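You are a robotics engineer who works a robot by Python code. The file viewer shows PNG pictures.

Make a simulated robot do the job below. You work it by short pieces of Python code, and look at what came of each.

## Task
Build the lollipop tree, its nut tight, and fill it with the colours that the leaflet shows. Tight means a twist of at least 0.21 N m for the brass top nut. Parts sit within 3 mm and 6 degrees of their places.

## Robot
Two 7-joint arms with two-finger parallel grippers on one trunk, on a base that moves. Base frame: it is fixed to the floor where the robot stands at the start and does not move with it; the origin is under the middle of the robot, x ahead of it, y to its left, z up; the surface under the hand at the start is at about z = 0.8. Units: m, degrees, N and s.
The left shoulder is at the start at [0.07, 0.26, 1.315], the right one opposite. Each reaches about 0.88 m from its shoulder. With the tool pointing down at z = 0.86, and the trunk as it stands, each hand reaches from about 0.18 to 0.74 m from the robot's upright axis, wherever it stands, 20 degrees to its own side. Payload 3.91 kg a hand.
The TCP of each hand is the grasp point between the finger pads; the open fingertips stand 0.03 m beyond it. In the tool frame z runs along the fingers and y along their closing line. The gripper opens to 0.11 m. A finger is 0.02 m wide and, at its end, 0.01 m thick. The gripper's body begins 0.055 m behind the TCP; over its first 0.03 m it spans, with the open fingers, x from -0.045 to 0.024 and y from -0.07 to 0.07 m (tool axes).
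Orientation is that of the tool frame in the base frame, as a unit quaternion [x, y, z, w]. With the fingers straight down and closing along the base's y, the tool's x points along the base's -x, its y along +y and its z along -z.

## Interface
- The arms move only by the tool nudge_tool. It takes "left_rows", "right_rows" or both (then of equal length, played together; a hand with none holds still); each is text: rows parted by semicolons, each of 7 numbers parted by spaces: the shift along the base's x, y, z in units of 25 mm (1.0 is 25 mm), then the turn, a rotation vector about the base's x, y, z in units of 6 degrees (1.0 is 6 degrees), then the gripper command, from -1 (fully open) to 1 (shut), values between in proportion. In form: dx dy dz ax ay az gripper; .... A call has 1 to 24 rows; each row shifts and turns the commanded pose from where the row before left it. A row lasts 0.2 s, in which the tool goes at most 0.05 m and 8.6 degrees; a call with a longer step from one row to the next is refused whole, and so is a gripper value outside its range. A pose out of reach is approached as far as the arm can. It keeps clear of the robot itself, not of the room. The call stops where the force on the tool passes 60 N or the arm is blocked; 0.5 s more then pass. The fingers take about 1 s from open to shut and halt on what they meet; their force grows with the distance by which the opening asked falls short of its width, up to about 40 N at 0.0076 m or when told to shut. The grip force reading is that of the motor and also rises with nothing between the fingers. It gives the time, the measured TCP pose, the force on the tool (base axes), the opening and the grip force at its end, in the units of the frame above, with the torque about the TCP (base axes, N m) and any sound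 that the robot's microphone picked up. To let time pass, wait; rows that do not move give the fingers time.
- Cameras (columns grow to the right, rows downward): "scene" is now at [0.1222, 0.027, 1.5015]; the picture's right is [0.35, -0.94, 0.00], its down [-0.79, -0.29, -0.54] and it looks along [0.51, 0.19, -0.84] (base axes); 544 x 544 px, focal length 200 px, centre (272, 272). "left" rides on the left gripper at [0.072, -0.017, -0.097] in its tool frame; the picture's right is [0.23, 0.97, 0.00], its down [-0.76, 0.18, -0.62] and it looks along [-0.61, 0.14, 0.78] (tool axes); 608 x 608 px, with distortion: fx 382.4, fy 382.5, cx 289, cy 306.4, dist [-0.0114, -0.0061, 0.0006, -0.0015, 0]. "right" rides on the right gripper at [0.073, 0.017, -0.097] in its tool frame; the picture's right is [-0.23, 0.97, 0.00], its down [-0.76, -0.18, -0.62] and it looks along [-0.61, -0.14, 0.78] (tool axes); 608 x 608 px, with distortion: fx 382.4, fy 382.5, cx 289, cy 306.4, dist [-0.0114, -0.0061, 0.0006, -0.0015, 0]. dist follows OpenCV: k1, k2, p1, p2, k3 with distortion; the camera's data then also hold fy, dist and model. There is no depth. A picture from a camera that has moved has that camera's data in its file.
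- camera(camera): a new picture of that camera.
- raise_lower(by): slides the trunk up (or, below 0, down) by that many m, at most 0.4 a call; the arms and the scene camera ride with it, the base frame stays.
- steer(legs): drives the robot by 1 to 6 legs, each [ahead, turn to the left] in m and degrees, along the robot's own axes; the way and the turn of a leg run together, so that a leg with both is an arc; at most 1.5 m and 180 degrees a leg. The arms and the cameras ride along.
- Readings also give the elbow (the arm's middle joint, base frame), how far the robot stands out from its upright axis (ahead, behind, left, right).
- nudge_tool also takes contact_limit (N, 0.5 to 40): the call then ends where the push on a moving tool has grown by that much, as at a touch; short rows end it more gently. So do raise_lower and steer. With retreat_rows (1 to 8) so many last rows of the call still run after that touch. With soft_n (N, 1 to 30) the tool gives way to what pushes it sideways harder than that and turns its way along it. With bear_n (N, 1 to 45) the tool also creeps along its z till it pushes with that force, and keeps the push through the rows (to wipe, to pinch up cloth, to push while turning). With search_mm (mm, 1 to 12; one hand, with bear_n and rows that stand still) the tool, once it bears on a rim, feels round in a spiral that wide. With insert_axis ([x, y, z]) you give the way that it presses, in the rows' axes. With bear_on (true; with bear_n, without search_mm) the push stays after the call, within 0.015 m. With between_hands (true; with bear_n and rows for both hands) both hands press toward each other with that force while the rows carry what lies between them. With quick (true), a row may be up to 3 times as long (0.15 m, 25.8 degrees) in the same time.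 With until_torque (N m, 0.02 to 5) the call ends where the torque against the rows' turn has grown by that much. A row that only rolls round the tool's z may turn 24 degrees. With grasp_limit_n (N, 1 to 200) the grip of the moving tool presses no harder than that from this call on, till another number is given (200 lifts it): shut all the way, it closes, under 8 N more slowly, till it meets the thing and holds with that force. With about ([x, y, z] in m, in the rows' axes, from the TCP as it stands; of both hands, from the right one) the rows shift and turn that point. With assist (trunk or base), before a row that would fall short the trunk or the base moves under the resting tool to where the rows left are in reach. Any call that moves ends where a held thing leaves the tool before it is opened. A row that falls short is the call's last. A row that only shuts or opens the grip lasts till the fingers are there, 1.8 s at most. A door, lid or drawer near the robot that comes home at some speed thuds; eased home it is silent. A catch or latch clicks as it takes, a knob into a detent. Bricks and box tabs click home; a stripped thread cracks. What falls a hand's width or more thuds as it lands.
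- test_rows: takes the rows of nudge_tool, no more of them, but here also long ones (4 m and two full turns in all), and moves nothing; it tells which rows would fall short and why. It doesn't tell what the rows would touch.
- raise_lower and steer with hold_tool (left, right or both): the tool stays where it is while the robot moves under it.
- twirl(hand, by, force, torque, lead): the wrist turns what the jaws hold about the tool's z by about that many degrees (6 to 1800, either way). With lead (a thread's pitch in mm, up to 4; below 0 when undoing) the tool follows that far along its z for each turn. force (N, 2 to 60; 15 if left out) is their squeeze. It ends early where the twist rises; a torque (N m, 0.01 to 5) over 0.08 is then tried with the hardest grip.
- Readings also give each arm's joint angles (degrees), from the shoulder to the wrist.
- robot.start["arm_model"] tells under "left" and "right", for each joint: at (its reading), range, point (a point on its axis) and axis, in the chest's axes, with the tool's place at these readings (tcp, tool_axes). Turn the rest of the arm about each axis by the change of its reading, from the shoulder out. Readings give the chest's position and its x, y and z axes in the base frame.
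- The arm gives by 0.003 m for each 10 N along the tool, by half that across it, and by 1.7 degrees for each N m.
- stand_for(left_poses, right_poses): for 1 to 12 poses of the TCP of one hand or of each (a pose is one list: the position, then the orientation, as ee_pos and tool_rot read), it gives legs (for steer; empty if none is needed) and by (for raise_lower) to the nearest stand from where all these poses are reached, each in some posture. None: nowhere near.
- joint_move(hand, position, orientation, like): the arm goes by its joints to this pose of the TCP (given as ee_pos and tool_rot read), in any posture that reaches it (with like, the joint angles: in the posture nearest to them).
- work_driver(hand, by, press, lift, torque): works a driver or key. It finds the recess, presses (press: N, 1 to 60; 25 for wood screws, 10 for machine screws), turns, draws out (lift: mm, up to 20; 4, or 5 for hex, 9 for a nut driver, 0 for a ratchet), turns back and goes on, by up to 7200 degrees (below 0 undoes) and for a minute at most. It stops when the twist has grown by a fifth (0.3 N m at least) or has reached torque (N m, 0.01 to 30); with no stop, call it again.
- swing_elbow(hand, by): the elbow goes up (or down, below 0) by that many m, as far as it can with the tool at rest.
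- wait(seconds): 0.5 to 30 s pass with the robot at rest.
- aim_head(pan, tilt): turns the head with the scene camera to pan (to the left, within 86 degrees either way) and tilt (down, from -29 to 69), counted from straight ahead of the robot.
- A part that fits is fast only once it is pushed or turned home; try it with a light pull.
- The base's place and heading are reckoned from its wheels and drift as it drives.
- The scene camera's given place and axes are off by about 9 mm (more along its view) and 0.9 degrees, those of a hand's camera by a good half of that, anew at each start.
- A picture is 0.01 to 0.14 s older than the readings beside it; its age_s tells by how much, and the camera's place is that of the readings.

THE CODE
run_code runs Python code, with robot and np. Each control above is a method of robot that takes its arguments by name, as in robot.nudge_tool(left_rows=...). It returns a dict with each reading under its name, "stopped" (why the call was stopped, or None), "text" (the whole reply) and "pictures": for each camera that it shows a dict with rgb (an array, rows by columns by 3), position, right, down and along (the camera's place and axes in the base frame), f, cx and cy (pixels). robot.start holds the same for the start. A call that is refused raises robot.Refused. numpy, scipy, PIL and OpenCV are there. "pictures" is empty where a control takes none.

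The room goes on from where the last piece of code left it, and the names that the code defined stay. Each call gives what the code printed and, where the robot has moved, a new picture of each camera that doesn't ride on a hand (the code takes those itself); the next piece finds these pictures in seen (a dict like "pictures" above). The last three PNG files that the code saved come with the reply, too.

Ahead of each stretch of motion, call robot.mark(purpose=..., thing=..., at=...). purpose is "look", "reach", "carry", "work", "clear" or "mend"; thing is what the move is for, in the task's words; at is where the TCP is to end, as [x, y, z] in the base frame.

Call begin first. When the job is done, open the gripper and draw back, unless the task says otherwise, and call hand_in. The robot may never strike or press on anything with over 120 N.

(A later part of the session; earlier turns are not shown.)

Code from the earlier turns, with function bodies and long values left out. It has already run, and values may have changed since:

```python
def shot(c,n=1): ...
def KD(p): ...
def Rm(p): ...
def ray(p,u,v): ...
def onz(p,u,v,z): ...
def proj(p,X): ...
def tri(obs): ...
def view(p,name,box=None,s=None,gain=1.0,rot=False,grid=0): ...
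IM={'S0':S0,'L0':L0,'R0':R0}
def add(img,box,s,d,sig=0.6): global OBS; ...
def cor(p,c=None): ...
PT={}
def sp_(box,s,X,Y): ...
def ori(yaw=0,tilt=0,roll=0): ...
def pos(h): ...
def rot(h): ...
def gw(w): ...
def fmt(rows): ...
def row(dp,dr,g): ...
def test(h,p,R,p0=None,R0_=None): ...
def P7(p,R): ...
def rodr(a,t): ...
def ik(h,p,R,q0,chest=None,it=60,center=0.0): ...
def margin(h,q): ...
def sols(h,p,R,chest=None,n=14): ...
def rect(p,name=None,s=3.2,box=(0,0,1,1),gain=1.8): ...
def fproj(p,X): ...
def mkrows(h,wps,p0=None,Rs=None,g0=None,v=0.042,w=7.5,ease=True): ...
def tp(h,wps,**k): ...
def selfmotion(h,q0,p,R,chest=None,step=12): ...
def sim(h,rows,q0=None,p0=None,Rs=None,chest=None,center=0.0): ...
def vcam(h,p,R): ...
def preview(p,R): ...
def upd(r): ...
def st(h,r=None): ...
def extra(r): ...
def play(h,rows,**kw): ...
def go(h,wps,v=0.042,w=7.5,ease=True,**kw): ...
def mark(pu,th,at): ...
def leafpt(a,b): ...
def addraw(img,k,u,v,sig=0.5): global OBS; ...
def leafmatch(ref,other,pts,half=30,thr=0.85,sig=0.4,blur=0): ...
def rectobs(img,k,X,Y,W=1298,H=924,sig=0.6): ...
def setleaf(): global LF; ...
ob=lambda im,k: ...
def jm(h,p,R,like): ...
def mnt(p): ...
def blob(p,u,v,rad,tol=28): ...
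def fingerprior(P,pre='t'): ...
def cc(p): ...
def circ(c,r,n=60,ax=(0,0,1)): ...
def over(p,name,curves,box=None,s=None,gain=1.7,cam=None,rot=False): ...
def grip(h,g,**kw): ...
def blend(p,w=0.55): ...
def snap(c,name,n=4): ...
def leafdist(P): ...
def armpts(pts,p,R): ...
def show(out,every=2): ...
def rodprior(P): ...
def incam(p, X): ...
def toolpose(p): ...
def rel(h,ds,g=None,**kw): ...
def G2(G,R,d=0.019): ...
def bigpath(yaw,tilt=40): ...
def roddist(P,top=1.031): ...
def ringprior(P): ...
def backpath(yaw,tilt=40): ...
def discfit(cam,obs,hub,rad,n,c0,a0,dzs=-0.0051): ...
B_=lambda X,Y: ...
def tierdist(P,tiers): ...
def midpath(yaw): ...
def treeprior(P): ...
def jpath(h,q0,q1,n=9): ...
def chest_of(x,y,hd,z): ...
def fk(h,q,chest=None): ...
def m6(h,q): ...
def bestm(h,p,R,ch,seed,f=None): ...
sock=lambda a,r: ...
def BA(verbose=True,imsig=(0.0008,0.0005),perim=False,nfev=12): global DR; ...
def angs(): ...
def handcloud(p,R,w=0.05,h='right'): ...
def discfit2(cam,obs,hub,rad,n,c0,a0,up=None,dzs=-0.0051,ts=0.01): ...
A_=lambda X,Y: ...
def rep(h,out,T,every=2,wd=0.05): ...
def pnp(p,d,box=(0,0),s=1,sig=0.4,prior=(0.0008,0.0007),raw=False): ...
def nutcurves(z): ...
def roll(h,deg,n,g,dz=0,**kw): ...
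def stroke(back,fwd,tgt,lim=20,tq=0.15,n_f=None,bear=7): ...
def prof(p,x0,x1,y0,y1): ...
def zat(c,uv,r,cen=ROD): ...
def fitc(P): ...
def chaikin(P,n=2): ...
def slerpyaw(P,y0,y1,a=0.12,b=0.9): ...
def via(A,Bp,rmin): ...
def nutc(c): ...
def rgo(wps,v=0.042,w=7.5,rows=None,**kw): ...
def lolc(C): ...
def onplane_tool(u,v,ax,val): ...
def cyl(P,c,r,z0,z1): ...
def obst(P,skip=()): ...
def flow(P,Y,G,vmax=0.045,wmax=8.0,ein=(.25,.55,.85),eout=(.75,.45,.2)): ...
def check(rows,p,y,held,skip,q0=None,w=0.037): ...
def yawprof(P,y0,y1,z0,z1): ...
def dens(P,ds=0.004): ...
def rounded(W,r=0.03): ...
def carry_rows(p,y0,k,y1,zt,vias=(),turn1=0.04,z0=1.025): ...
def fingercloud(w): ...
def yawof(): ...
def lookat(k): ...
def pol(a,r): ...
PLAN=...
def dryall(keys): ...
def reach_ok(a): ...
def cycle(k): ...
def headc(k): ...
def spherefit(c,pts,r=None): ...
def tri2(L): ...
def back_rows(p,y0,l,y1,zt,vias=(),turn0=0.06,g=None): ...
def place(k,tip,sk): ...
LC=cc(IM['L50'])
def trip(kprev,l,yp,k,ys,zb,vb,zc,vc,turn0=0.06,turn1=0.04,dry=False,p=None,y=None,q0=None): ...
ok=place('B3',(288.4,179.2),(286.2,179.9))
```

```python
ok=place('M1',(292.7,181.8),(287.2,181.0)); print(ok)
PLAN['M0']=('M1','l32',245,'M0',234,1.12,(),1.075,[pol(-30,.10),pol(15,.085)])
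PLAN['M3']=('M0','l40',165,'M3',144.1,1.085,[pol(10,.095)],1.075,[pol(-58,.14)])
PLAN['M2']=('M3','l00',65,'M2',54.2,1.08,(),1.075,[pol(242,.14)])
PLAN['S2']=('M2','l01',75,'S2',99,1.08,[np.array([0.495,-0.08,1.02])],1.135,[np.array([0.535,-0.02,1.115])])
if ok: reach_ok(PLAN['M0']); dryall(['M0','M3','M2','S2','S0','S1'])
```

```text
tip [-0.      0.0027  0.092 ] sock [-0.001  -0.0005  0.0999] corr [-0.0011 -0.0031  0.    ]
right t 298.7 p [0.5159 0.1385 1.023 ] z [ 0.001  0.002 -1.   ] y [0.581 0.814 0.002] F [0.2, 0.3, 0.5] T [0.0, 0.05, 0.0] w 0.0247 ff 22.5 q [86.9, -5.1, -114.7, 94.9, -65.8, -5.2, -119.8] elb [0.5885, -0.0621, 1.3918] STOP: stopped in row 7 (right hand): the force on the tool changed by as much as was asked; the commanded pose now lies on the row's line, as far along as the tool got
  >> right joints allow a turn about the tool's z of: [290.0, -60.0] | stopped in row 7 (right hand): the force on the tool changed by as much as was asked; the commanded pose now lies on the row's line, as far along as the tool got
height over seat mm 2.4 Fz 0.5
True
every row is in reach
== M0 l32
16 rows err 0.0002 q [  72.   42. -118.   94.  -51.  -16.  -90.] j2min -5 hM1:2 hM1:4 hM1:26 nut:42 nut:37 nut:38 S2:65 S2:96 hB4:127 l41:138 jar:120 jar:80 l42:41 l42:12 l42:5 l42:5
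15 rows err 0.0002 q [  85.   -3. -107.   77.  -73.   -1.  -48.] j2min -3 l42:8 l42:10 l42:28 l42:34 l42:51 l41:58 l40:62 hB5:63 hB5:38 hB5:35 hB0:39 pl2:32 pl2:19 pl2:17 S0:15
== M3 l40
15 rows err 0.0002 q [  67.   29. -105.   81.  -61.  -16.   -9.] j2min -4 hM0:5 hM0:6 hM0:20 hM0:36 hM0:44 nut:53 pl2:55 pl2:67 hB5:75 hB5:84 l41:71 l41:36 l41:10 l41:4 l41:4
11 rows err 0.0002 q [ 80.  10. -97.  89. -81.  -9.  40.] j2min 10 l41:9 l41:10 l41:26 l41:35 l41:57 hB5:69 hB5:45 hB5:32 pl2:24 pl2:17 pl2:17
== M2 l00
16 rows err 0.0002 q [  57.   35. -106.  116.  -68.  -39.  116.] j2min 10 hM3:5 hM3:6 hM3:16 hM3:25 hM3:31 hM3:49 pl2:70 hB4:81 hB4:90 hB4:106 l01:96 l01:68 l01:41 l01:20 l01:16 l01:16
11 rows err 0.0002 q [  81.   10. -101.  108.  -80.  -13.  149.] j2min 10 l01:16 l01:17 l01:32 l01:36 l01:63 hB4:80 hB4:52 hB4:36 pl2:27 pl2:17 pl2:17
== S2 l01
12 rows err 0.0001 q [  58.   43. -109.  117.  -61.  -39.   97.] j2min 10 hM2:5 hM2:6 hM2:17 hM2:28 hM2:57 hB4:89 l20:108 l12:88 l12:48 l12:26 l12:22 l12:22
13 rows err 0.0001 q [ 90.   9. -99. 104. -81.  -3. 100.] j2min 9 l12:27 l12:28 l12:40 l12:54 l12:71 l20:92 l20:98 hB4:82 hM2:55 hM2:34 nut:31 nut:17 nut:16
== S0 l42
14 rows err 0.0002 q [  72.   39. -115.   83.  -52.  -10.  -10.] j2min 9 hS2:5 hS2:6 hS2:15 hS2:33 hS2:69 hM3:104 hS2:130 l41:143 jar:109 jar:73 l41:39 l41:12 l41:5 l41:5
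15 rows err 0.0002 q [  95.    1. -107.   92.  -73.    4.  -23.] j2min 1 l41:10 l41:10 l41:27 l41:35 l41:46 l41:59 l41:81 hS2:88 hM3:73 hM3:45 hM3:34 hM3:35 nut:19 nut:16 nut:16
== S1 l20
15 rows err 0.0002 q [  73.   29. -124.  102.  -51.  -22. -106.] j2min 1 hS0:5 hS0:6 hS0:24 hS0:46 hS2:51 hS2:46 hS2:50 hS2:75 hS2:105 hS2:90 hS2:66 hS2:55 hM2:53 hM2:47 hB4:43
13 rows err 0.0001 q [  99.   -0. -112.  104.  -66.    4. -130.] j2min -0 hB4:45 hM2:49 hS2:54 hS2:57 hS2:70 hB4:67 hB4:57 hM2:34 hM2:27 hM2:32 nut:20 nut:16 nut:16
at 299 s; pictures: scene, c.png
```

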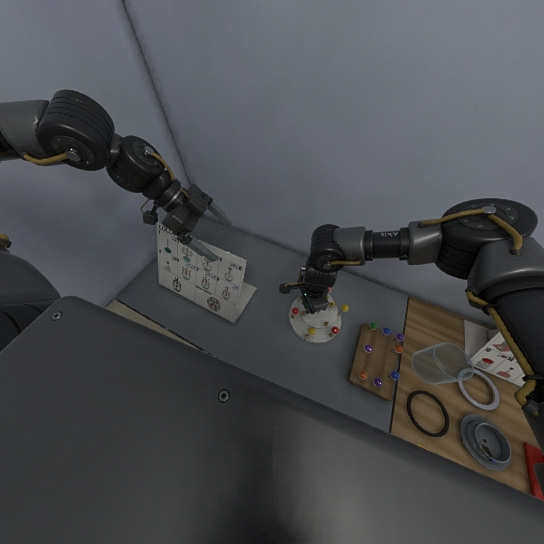

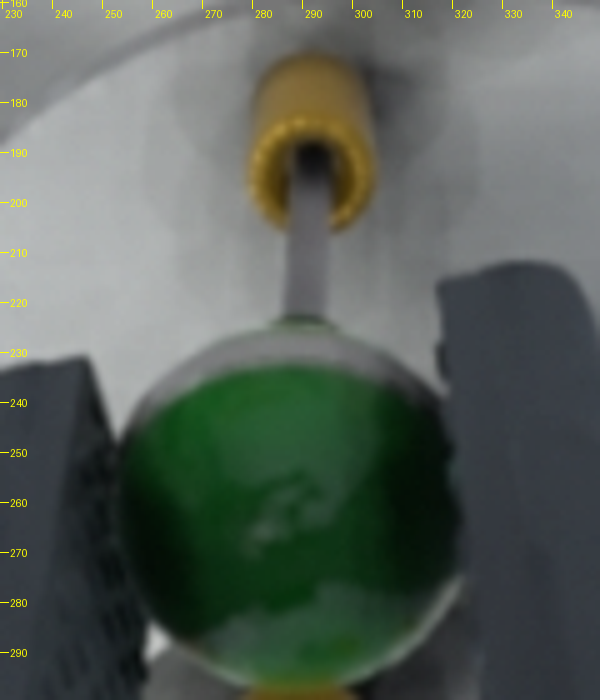

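```python
cycle('M0')
view(IM['relM1'],'c.png',box=(200,150,380,310),s=4,gain=1.3,grid=10)
```

```text
every row is in reach
right t 299.5 p [0.5155 0.1384 1.0228] z [ 0.003  0.003 -1.   ] y [0.581 0.814 0.004] F [-0.2, -0.4, -0.1] T [0.0, 0.04, -0.02] w 0.0419 ff 0.0 q [86.8, -5.1, -114.7, 94.9, -65.8, -5.3, -119.8] elb [0.5914, -0.0623, 1.3861] STOP: None
  >> right joints allow a turn about the tool's z of: [290.0, -60.0]
right t 303.2 p [ 0.6245 -0.1937  0.8996] z [-0.002  0.003 -1.   ] y [ 0.906 -0.423 -0.003] F [-0.7, 0.1, 0.2] T [0.0, -0.04, 0.02] w 0.0371 ff 0.0 q [73.9, 41.3, -121.6, 94.3, -48.1, -14.8, -89.1] elb [0.5785, -0.3649, 1.3213] STOP: None
  >> right joints allow a turn about the tool's z of: [280.0, -90.0]
right t 304.2 p [ 0.6248 -0.1936  0.8997] z [-0.002  0.003 -1.   ] y [ 0.906 -0.423 -0.003] F [-0.2, -0.3, 0.5] T [0.01, 0.0, -0.01] w 0.0258 ff 23.6 q [73.9, 41.3, -121.5, 94.3, -48.2, -14.8, -89.1] elb [0.5821, -0.3638, 1.3209] STOP: None
  >> right joints allow a turn about the tool's z of: [280.0, -90.0]
right t 307.7 p [0.5976 0.1557 1.0478] z [ 0.003  0.004 -1.   ] y [ 0.808 -0.589  0.   ] F [0.2, 0.2, -0.3] T [-0.05, 0.02, 0.02] w 0.0258 ff 23.6 q [88.2, -4.3, -111.7, 78.2, -68.4, 2.3, -45.4] elb [0.5898, -0.0637, 1.3991] STOP: None
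  >> right joints allow a turn about the tool's z of: [220.0, -140.0]
box (259, 149, 319, 229) pred socket 289.1 180.0 in tool [-0.0012  0.0005  0.1014]
at 308 s; pictures: scene, a.png, b.png, c.png
```

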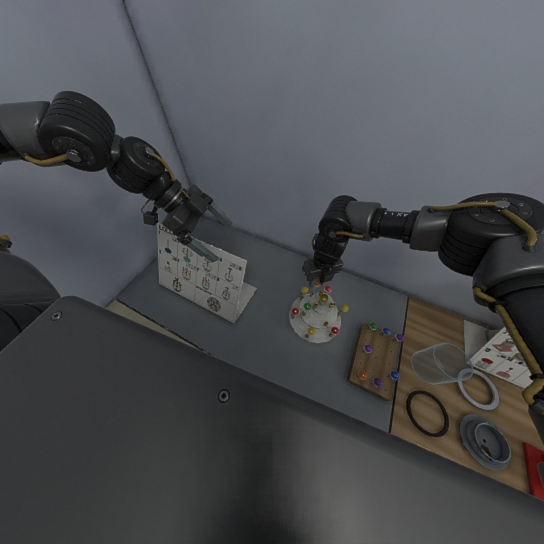

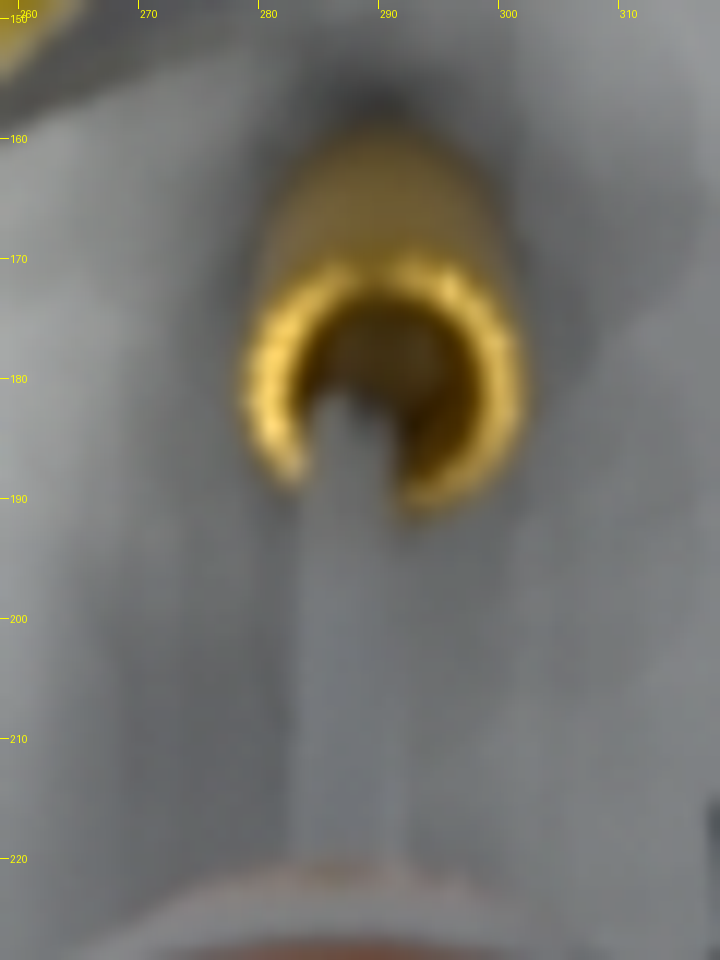

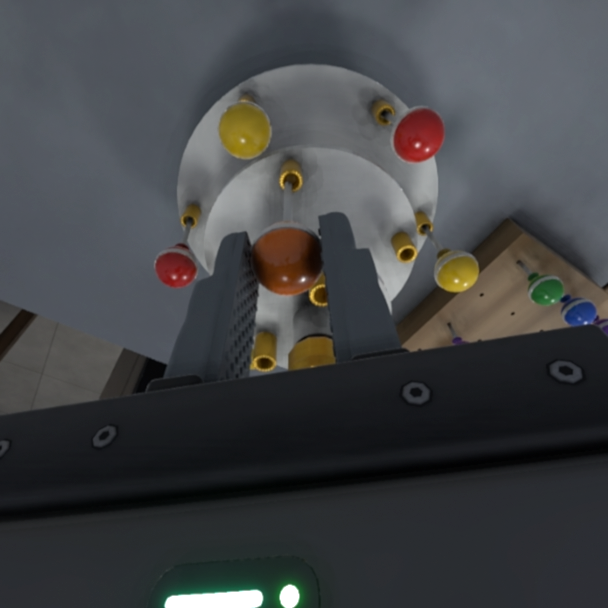

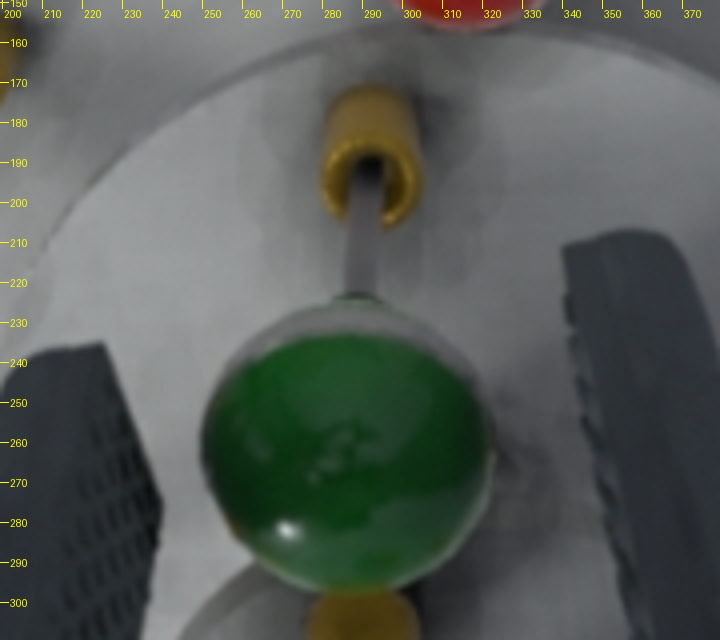

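```python
ok=place('M0',(287.6,180.8),(290.6,181.0)); print(ok)
if ok: cycle('M3')
```

```text
tip [0.0011 0.0002 0.092 ] sock [-0.0016  0.0012  0.1005] corr [-0.0008 -0.0027  0.    ]
right t 309.8 p [0.5986 0.1519 1.0224] z [ 0.005  0.003 -1.   ] y [ 0.808 -0.589  0.003] F [-0.1, -0.3, 1.1] T [-0.03, 0.01, 0.04] w 0.0258 ff 23.8 q [86.0, -4.8, -114.3, 76.5, -65.6, 1.2, -46.2] elb [0.5874, -0.0629, 1.3805] STOP: stopped in row 7 (right hand): the force on the tool changed by as much as was asked; the commanded pose now lies on the row's line, as far along as the tool got
  >> right joints allow a turn about the tool's z of: [220.0, -140.0] | stopped in row 7 (right hand): the force on the tool changed by as much as was asked; the commanded pose now lies on the row's line, as far along as the tool got
height over seat mm 1.6 Fz 1.1
True
every row is in reach
right t 310.7 p [0.597  0.1524 1.0231] z [ 0.005  0.003 -1.   ] y [ 0.808 -0.589  0.003] F [0.3, 0.5, -0.6] T [0.0, 0.02, -0.03] w 0.0418 ff 0.1 q [85.9, -4.7, -114.3, 76.6, -65.5, 1.2, -46.2] elb [0.593, -0.0649, 1.3856] STOP: None
  >> right joints allow a turn about the tool's z of: [220.0, -140.0]
right t 314.2 p [ 0.6538 -0.0903  0.8991] z [ 0.005 -0.005 -1.   ] y [-0.256 -0.967  0.003] F [0.3, 1.0, 0.8] T [0.02, -0.03, -0.01] w 0.0367 ff 0.1 q [70.1, 27.8, -110.8, 81.9, -57.7, -13.6, -6.5] elb [0.5985, -0.2795, 1.2942] STOP: None
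  >> right joints allow a turn about the tool's z of: [190.0, -180.0]
right t 315.2 p [ 0.6536 -0.09    0.899 ] z [ 0.006 -0.003 -1.   ] y [-0.256 -0.967  0.001] F [0.0, 0.8, 0.0] T [-0.04, 0.01, 0.02] w 0.0259 ff 22.8 q [70.6, 27.5, -112.1, 81.9, -56.9, -13.2, -6.0] elb [0.5968, -0.2775, 1.2972] STOP: None
  >> right joints allow a turn about the tool's z of: [190.0, -180.0]
right t 317.9 p [0.6124 0.0715 1.0478] z [ 0.005  0.003 -1.   ] y [-0.586 -0.81  -0.005] F [-0.8, 0.4, 0.2] T [0.0, 0.03, 0.02] w 0.0259 ff 22.6 q [88.8, 8.3, -112.0, 91.7, -67.8, -2.2, 44.3] elb [0.6132, -0.1439, 1.402] STOP: None
  >> right joints allow a turn about the tool's z of: [130.0, -230.0]
box (260, 149, 320, 229) pred socket 290.6 179.3 in tool [-0.0008  0.0014  0.1008]
at 318 s; pictures: scene, c.png, a.png, b.png
```

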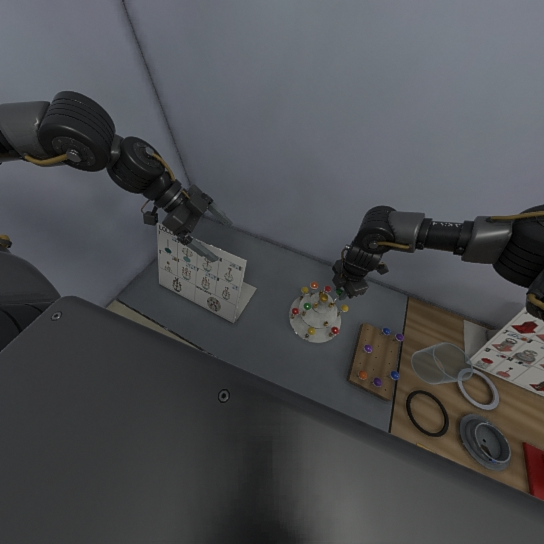

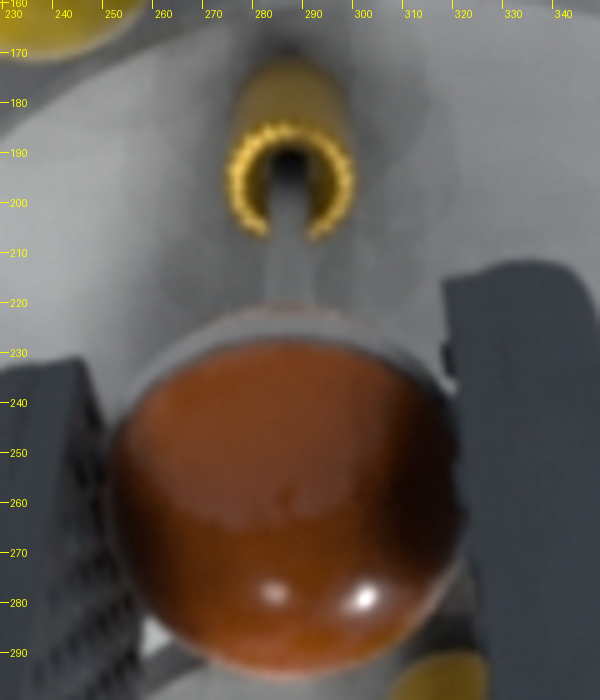

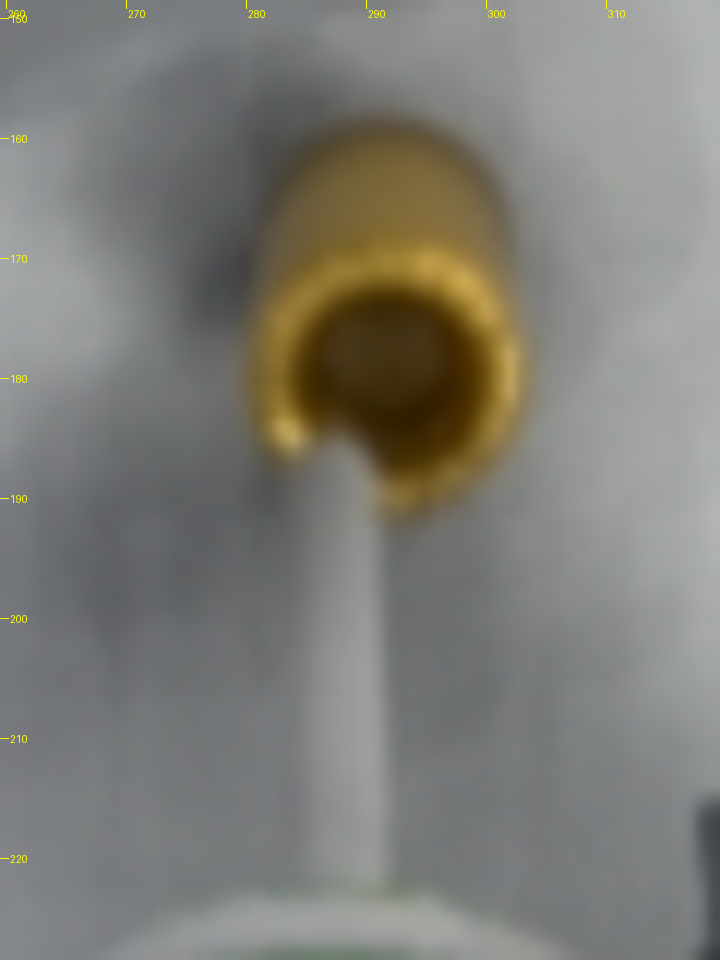

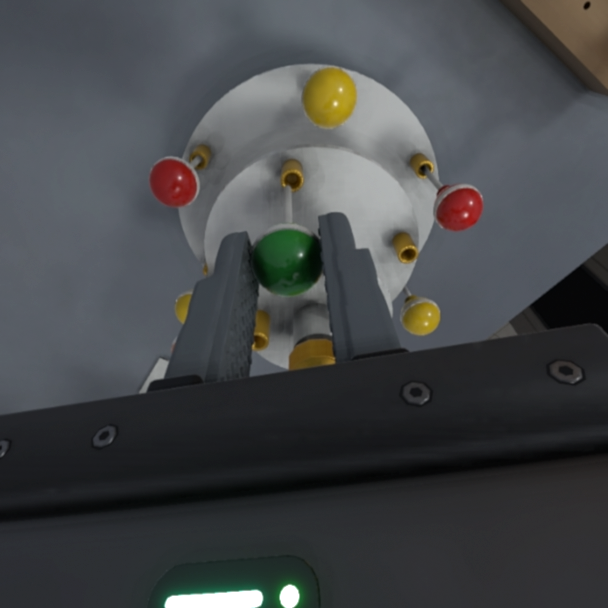

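```python
SEAT=0.0748
ok=place('M3',(287.4,184.4),(291.8,180.2)); print(ok)
if ok: cycle('M2')
```

```text
tip [-0.0007 -0.0003  0.092 ] sock [-0.0012  0.002   0.1001] corr [-0.0017 -0.0016  0.    ]
right t 320.0 p [0.6103 0.0704 1.0221] z [ 0.006  0.    -1.   ] y [-0.584 -0.812 -0.004] F [-0.2, 0.6, 1.3] T [-0.03, -0.03, -0.01] w 0.0259 ff 22.7 q [86.1, 8.0, -113.1, 89.8, -66.4, -4.1, 42.9] elb [0.6172, -0.1433, 1.382] STOP: stopped in row 7 (right hand): the force on the tool changed by as much as was asked; the commanded pose now lies on the row's line, as far along as the tool got
  >> right joints allow a turn about the tool's z of: [130.0, -230.0] | stopped in row 7 (right hand): the force on the tool changed by as much as was asked; the commanded pose now lies on the row's line, as far along as the tool got
height over seat mm 1.0 Fz 1.3
True
every row is in reach
right t 320.6 p [0.6104 0.0708 1.0219] z [ 0.004 -0.001 -1.   ] y [-0.586 -0.81  -0.001] F [-0.3, -0.1, 0.6] T [-0.01, 0.0, 0.0] w 0.0427 ff 0.0 q [86.1, 7.9, -113.1, 89.7, -66.4, -4.0, 42.8] elb [0.6172, -0.1433, 1.382] STOP: None
  >> right joints allow a turn about the tool's z of: [130.0, -230.0]
right t 324.5 p [ 0.4716 -0.1229  0.899 ] z [-0.    -0.007 -1.   ] y [-0.904  0.428 -0.003] F [-0.1, -0.3, -0.4] T [-0.02, 0.0, -0.01] w 0.0365 ff 0.1 q [65.2, 31.9, -119.6, 115.7, -58.5, -36.8, 119.3] elb [0.579, -0.3102, 1.2683] STOP: None
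  >> right joints allow a turn about the tool's z of: [50.0, -290.0]
right t 325.5 p [ 0.4712 -0.123   0.8989] z [-0.002 -0.008 -1.   ] y [-0.905  0.425 -0.002] F [0.4, 0.4, 1.1] T [-0.02, 0.03, -0.01] w 0.0261 ff 23.1 q [65.1, 31.9, -119.5, 115.7, -58.6, -36.8, 119.4] elb [0.5762, -0.3097, 1.2655] STOP: None
  >> right joints allow a turn about the tool's z of: [50.0, -290.0]
right t 328.2 p [0.529  0.0584 1.0464] z [ 0.002  0.001 -1.   ] y [-0.81   0.586 -0.001] F [-0.2, 0.2, 0.0] T [0.04, 0.02, -0.05] w 0.0261 ff 22.8 q [88.3, 7.4, -113.0, 108.9, -68.4, -8.9, 151.3] elb [0.6172, -0.1377, 1.4012] STOP: None
  >> right joints allow a turn about the tool's z of: [20.0, -330.0]
box (256, 148, 316, 228) pred socket 286.8 178.5 in tool [ 0.0003 -0.0004  0.1001]
at 328 s; pictures: scene, c.png, a.png, b.png
```

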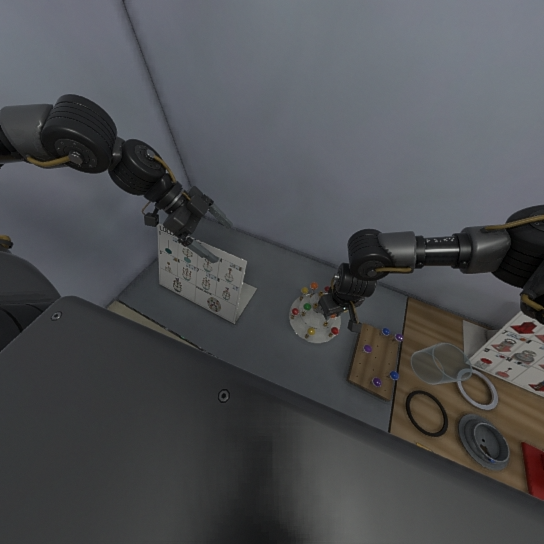

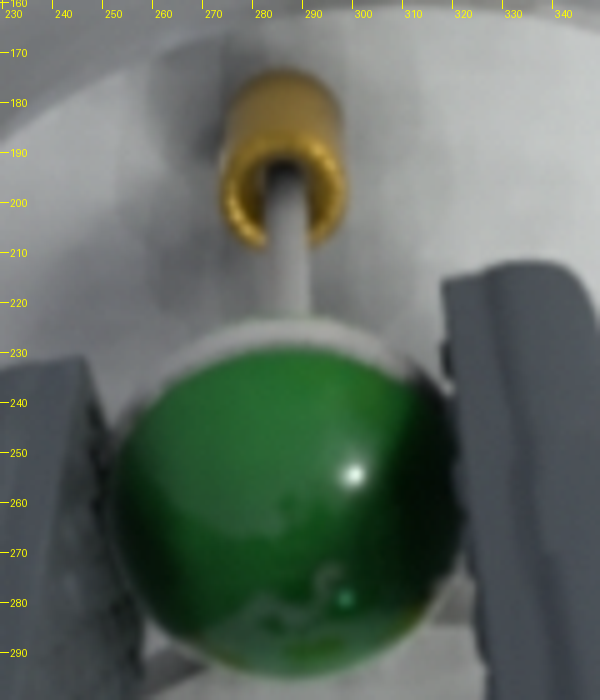

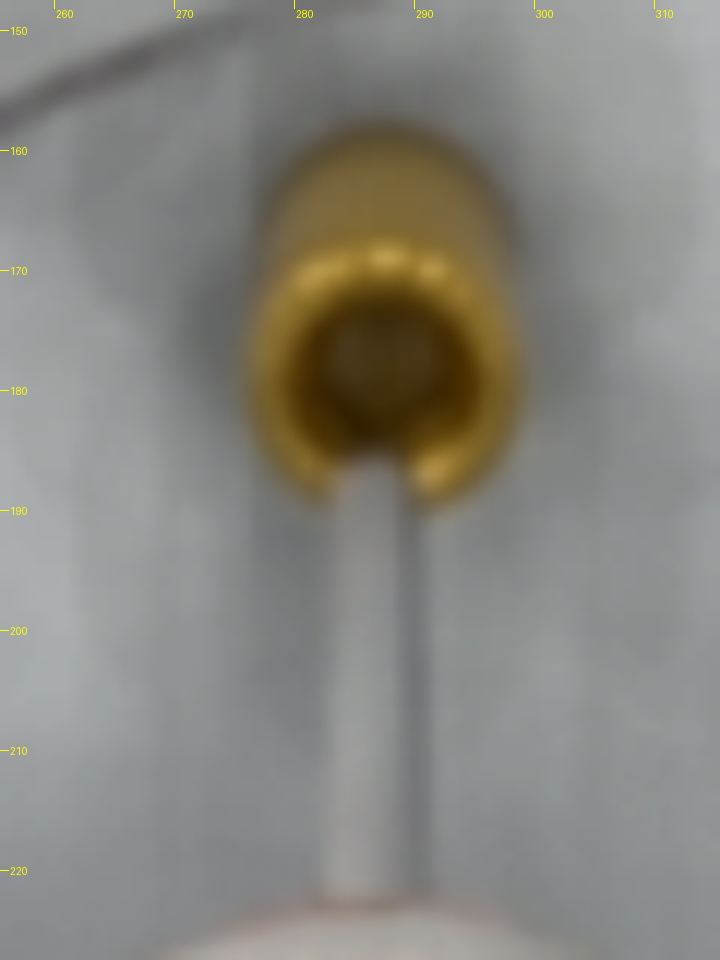

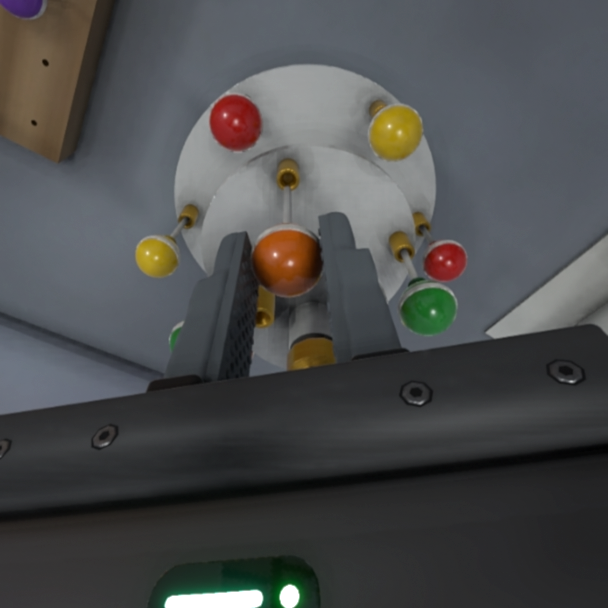

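```python
ok=place('M2',(287.0,185.2),(287.5,179.2)); print(ok)
if ok: cycle('S2')
```

```text
tip [-0.0011 -0.0006  0.092 ] sock [-0.     -0.0001  0.0998] corr [-0.001  -0.0006  0.    ]
right t 330.4 p [0.5284 0.058  1.0228] z [-0.004 -0.002 -1.   ] y [-0.81   0.586  0.002] F [0.6, 0.5, 0.9] T [-0.03, 0.04, -0.02] w 0.0261 ff 23.2 q [85.4, 7.1, -114.3, 106.3, -67.2, -11.1, 149.1] elb [0.6135, -0.1356, 1.3816] STOP: stopped in row 7 (right hand): the force on the tool changed by as much as was asked; the commanded pose now lies on the row's line, as far along as the tool got
  >> right joints allow a turn about the tool's z of: [20.0, -330.0] | stopped in row 7 (right hand): the force on the tool changed by as much as was asked; the commanded pose now lies on the row's line, as far along as the tool got
height over seat mm 1.1 Fz 0.9
True
every row is in reach
right t 331.0 p [0.5286 0.0583 1.0227] z [-0.004 -0.002 -1.   ] y [-0.81   0.586  0.002] F [-0.4, 0.2, 0.2] T [-0.01, -0.02, -0.01] w 0.0415 ff 0.0 q [85.4, 7.0, -114.3, 106.3, -67.2, -11.1, 149.0] elb [0.6135, -0.1356, 1.3816] STOP: None
  >> right joints allow a turn about the tool's z of: [20.0, -330.0]
right t 333.9 p [ 0.4788 -0.1699  0.8993] z [-0.    -0.003 -1.   ] y [-0.965  0.261 -0.   ] F [-0.6, -0.3, -0.1] T [-0.04, 0.0, 0.0] w 0.0368 ff 0.0 q [66.2, 40.0, -122.8, 116.6, -51.6, -36.6, 99.4] elb [0.5694, -0.3602, 1.2852] STOP: None
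  >> right joints allow a turn about the tool's z of: [70.0, -270.0]
right t 334.9 p [ 0.4802 -0.17    0.8993] z [-0.002 -0.001 -1.   ] y [-0.965  0.261  0.001] F [-1.1, 1.1, 0.4] T [-0.03, -0.01, 0.03] w 0.0251 ff 23.4 q [66.2, 40.0, -122.7, 116.5, -51.5, -36.4, 99.2] elb [0.5684, -0.3631, 1.2861] STOP: None
  >> right joints allow a turn about the tool's z of: [70.0, -270.0]
right t 337.9 p [0.5687 0.0766 1.1098] z [ 0.005 -0.004 -1.   ] y [-0.988 -0.155 -0.004] F [0.4, -0.8, -0.1] T [0.0, 0.03, 0.02] w 0.025 ff 23.4 q [96.2, 7.1, -110.2, 104.5, -69.9, 1.0, 102.7] elb [0.6127, -0.1342, 1.4603] STOP: None
  >> right joints allow a turn about the tool's z of: [70.0, -280.0]
box (260, 150, 320, 230) pred socket 290.1 180.2 in tool [-0.0005  0.0012  0.0987]
at 338 s; pictures: scene, c.png, a.png, b.png
```

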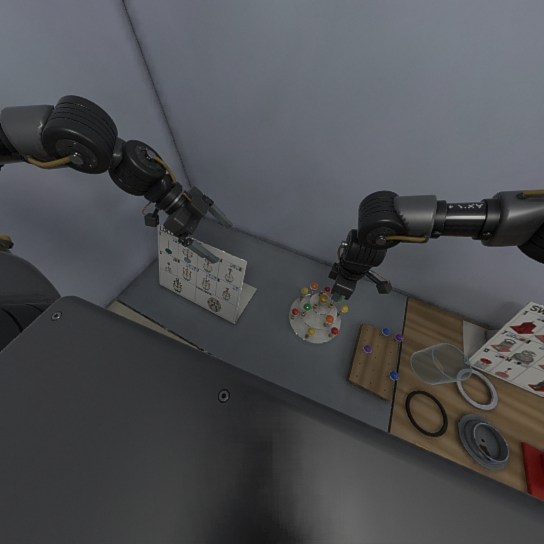

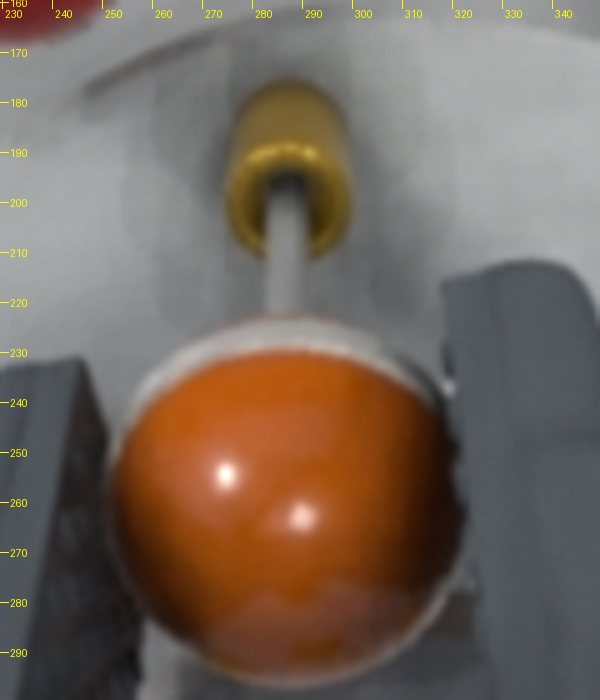

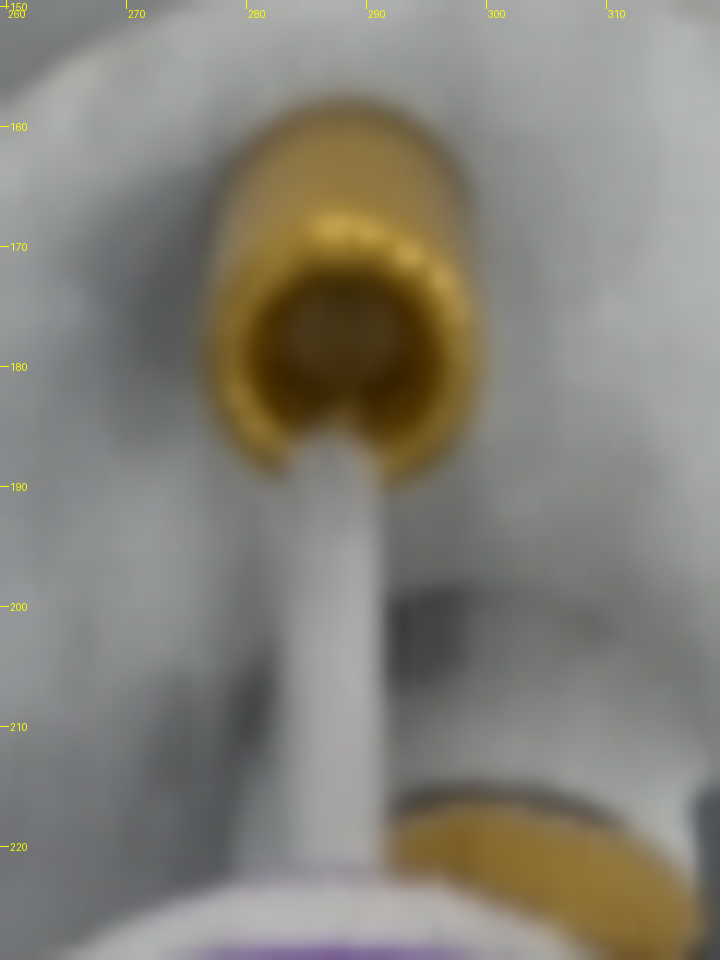

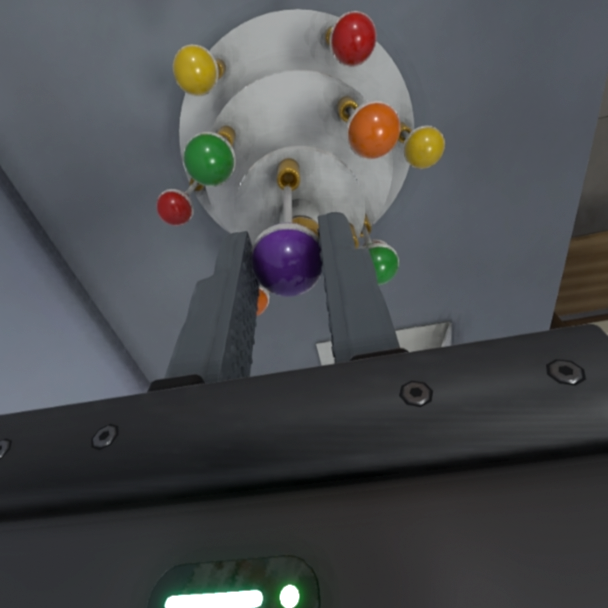

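```python
PT['S2'][2]=1.012
ok=place('S2',(287.2,185.3),(288.1,179.3)); print(ok)
PLAN['S0']=('S2','l42',150,'S0',218.9,1.135,(),1.145,[np.array([0.655,-0.03,1.11]),pol(0,.07)])
if ok:
    dryall(['S0']); cycle('S0')
```

```text
tip [-0.0012 -0.0005  0.092 ] sock [0.0004 0.0003 0.0981] corr [-0.0006 -0.0017  0.    ]
right t 339.6 p [0.5675 0.0761 1.0868] z [ 0.005 -0.004 -1.   ] y [-0.988 -0.155 -0.004] F [0.0, -2.0, 5.3] T [-0.09, -0.04, -0.03] w 0.025 ff 23.5 q [95.2, 6.6, -112.6, 103.7, -67.8, -0.2, 102.3] elb [0.6145, -0.1332, 1.4428] STOP: None
  >> right joints allow a turn about the tool's z of: [70.0, -280.0]
height over seat mm 0.1 Fz 5.3
True
== S0 l42
14 rows err 0.0002 q [  79.   35. -131.   85.  -42.   -5.    6.] j2min 7 hS2:4 hS2:5 hS2:15 hS2:34 hS2:70 hM3:107 hS2:132 l41:142 jar:109 jar:74 l41:40 l41:14 l41:9 l41:9
15 rows err 0.0002 q [ 103.   -2. -121.   94.  -58.   11.  -18.] j2min -2 l41:11 l41:12 l41:29 l41:35 l41:48 l41:63 l41:88 hS2:96 hM3:75 hM3:46 hM3:36 hM3:38 nut:21 nut:16 nut:16
every row is in reach
right t 340.6 p [0.5673 0.0767 1.0862] z [ 0.003 -0.005 -1.   ] y [-0.988 -0.155 -0.002] F [0.0, -0.2, 0.1] T [0.0, -0.03, -0.01] w 0.0417 ff 0.0 q [95.2, 6.6, -112.5, 103.6, -67.9, 0.0, 102.2] elb [0.6145, -0.1332, 1.4428] STOP: None
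  >> right joints allow a turn about the tool's z of: [70.0, -280.0]
right t 343.8 p [ 0.6703 -0.186   0.8987] z [-0.001  0.002 -1.   ] y [-0.502 -0.865 -0.001] F [0.9, -0.3, -0.2] T [-0.01, 0.01, 0.0] w 0.0372 ff 0.0 q [75.2, 37.0, -122.6, 83.9, -47.5, -7.6, 2.6] elb [0.5934, -0.3383, 1.3239] STOP: None
  >> right joints allow a turn about the tool's z of: [190.0, -180.0]
right t 345.2 p [ 0.6707 -0.1879  0.8998] z [-0.001  0.002 -1.   ] y [-0.502 -0.865 -0.001] F [0.2, -0.3, 0.7] T [-0.01, -0.02, -0.02] w 0.025 ff 23.7 q [75.3, 37.1, -122.5, 84.1, -47.6, -7.7, 2.7] elb [0.5919, -0.3409, 1.3247] STOP: None
  >> right joints allow a turn about the tool's z of: [190.0, -180.0]
right t 348.7 p [0.5864 0.1267 1.1109] z [ 0.004  0.006 -1.   ] y [ 0.624 -0.781 -0.002] F [0.0, 0.6, -0.2] T [-0.02, -0.03, 0.0] w 0.025 ff 23.6 q [99.8, -0.1, -114.6, 93.6, -64.6, 8.0, -20.1] elb [0.5967, -0.0938, 1.4712] STOP: None
  >> right joints allow a turn about the tool's z of: [200.0, -160.0]
box (259, 152, 319, 232) pred socket 289.9 182.0 in tool [-0.0013  0.0009  0.0985]
at 349 s; pictures: scene, c.png, a.png, b.png
```

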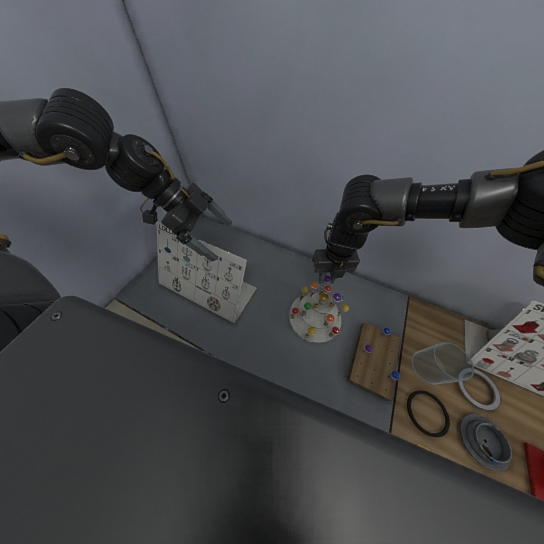

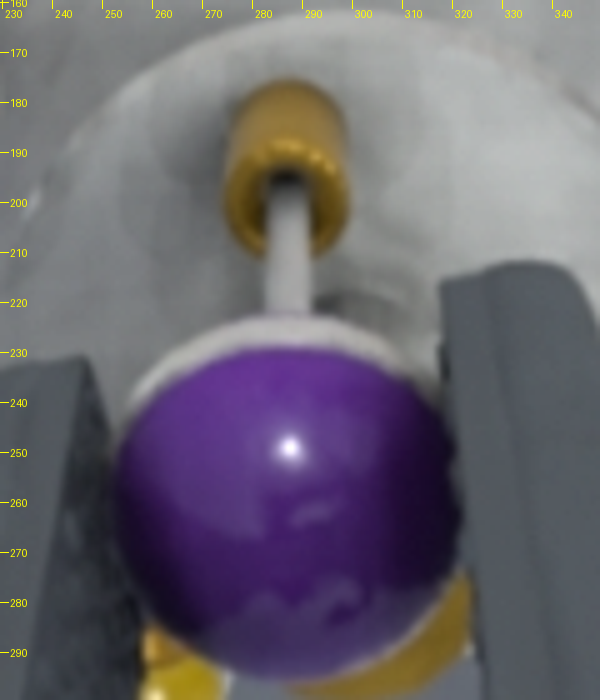

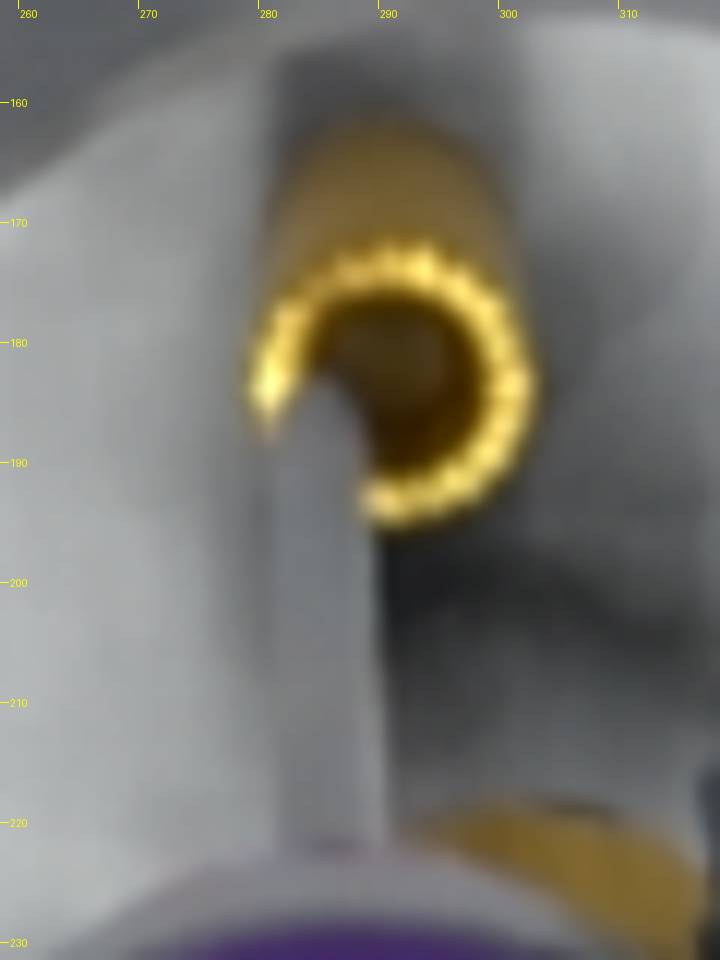

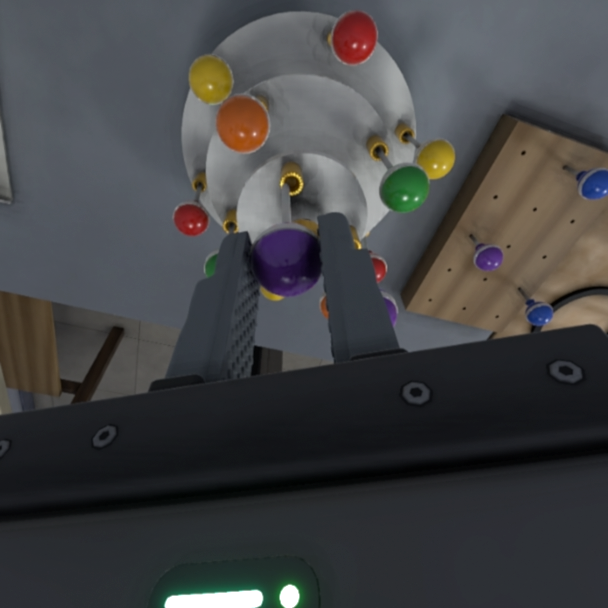

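```python
q=IM['sideS2']; s=snap('scene','S42',10)
over(q,'a.png',[x for k in ('S2','M1','M0','M2') for x in headc(k)],box=(215,110,345,250),s=7,gain=1.5,cam=LC)
over(IM['atS0'],'b.png',headc('S2'),box=(330,260,420,350),s=8,gain=1.6)
over(IM['relS2'],'c.png',headc('S2'),box=(200,150,380,310),s=4,gain=1.3)
```

```text
at 349 s; pictures: a.png, b.png, c.png
```

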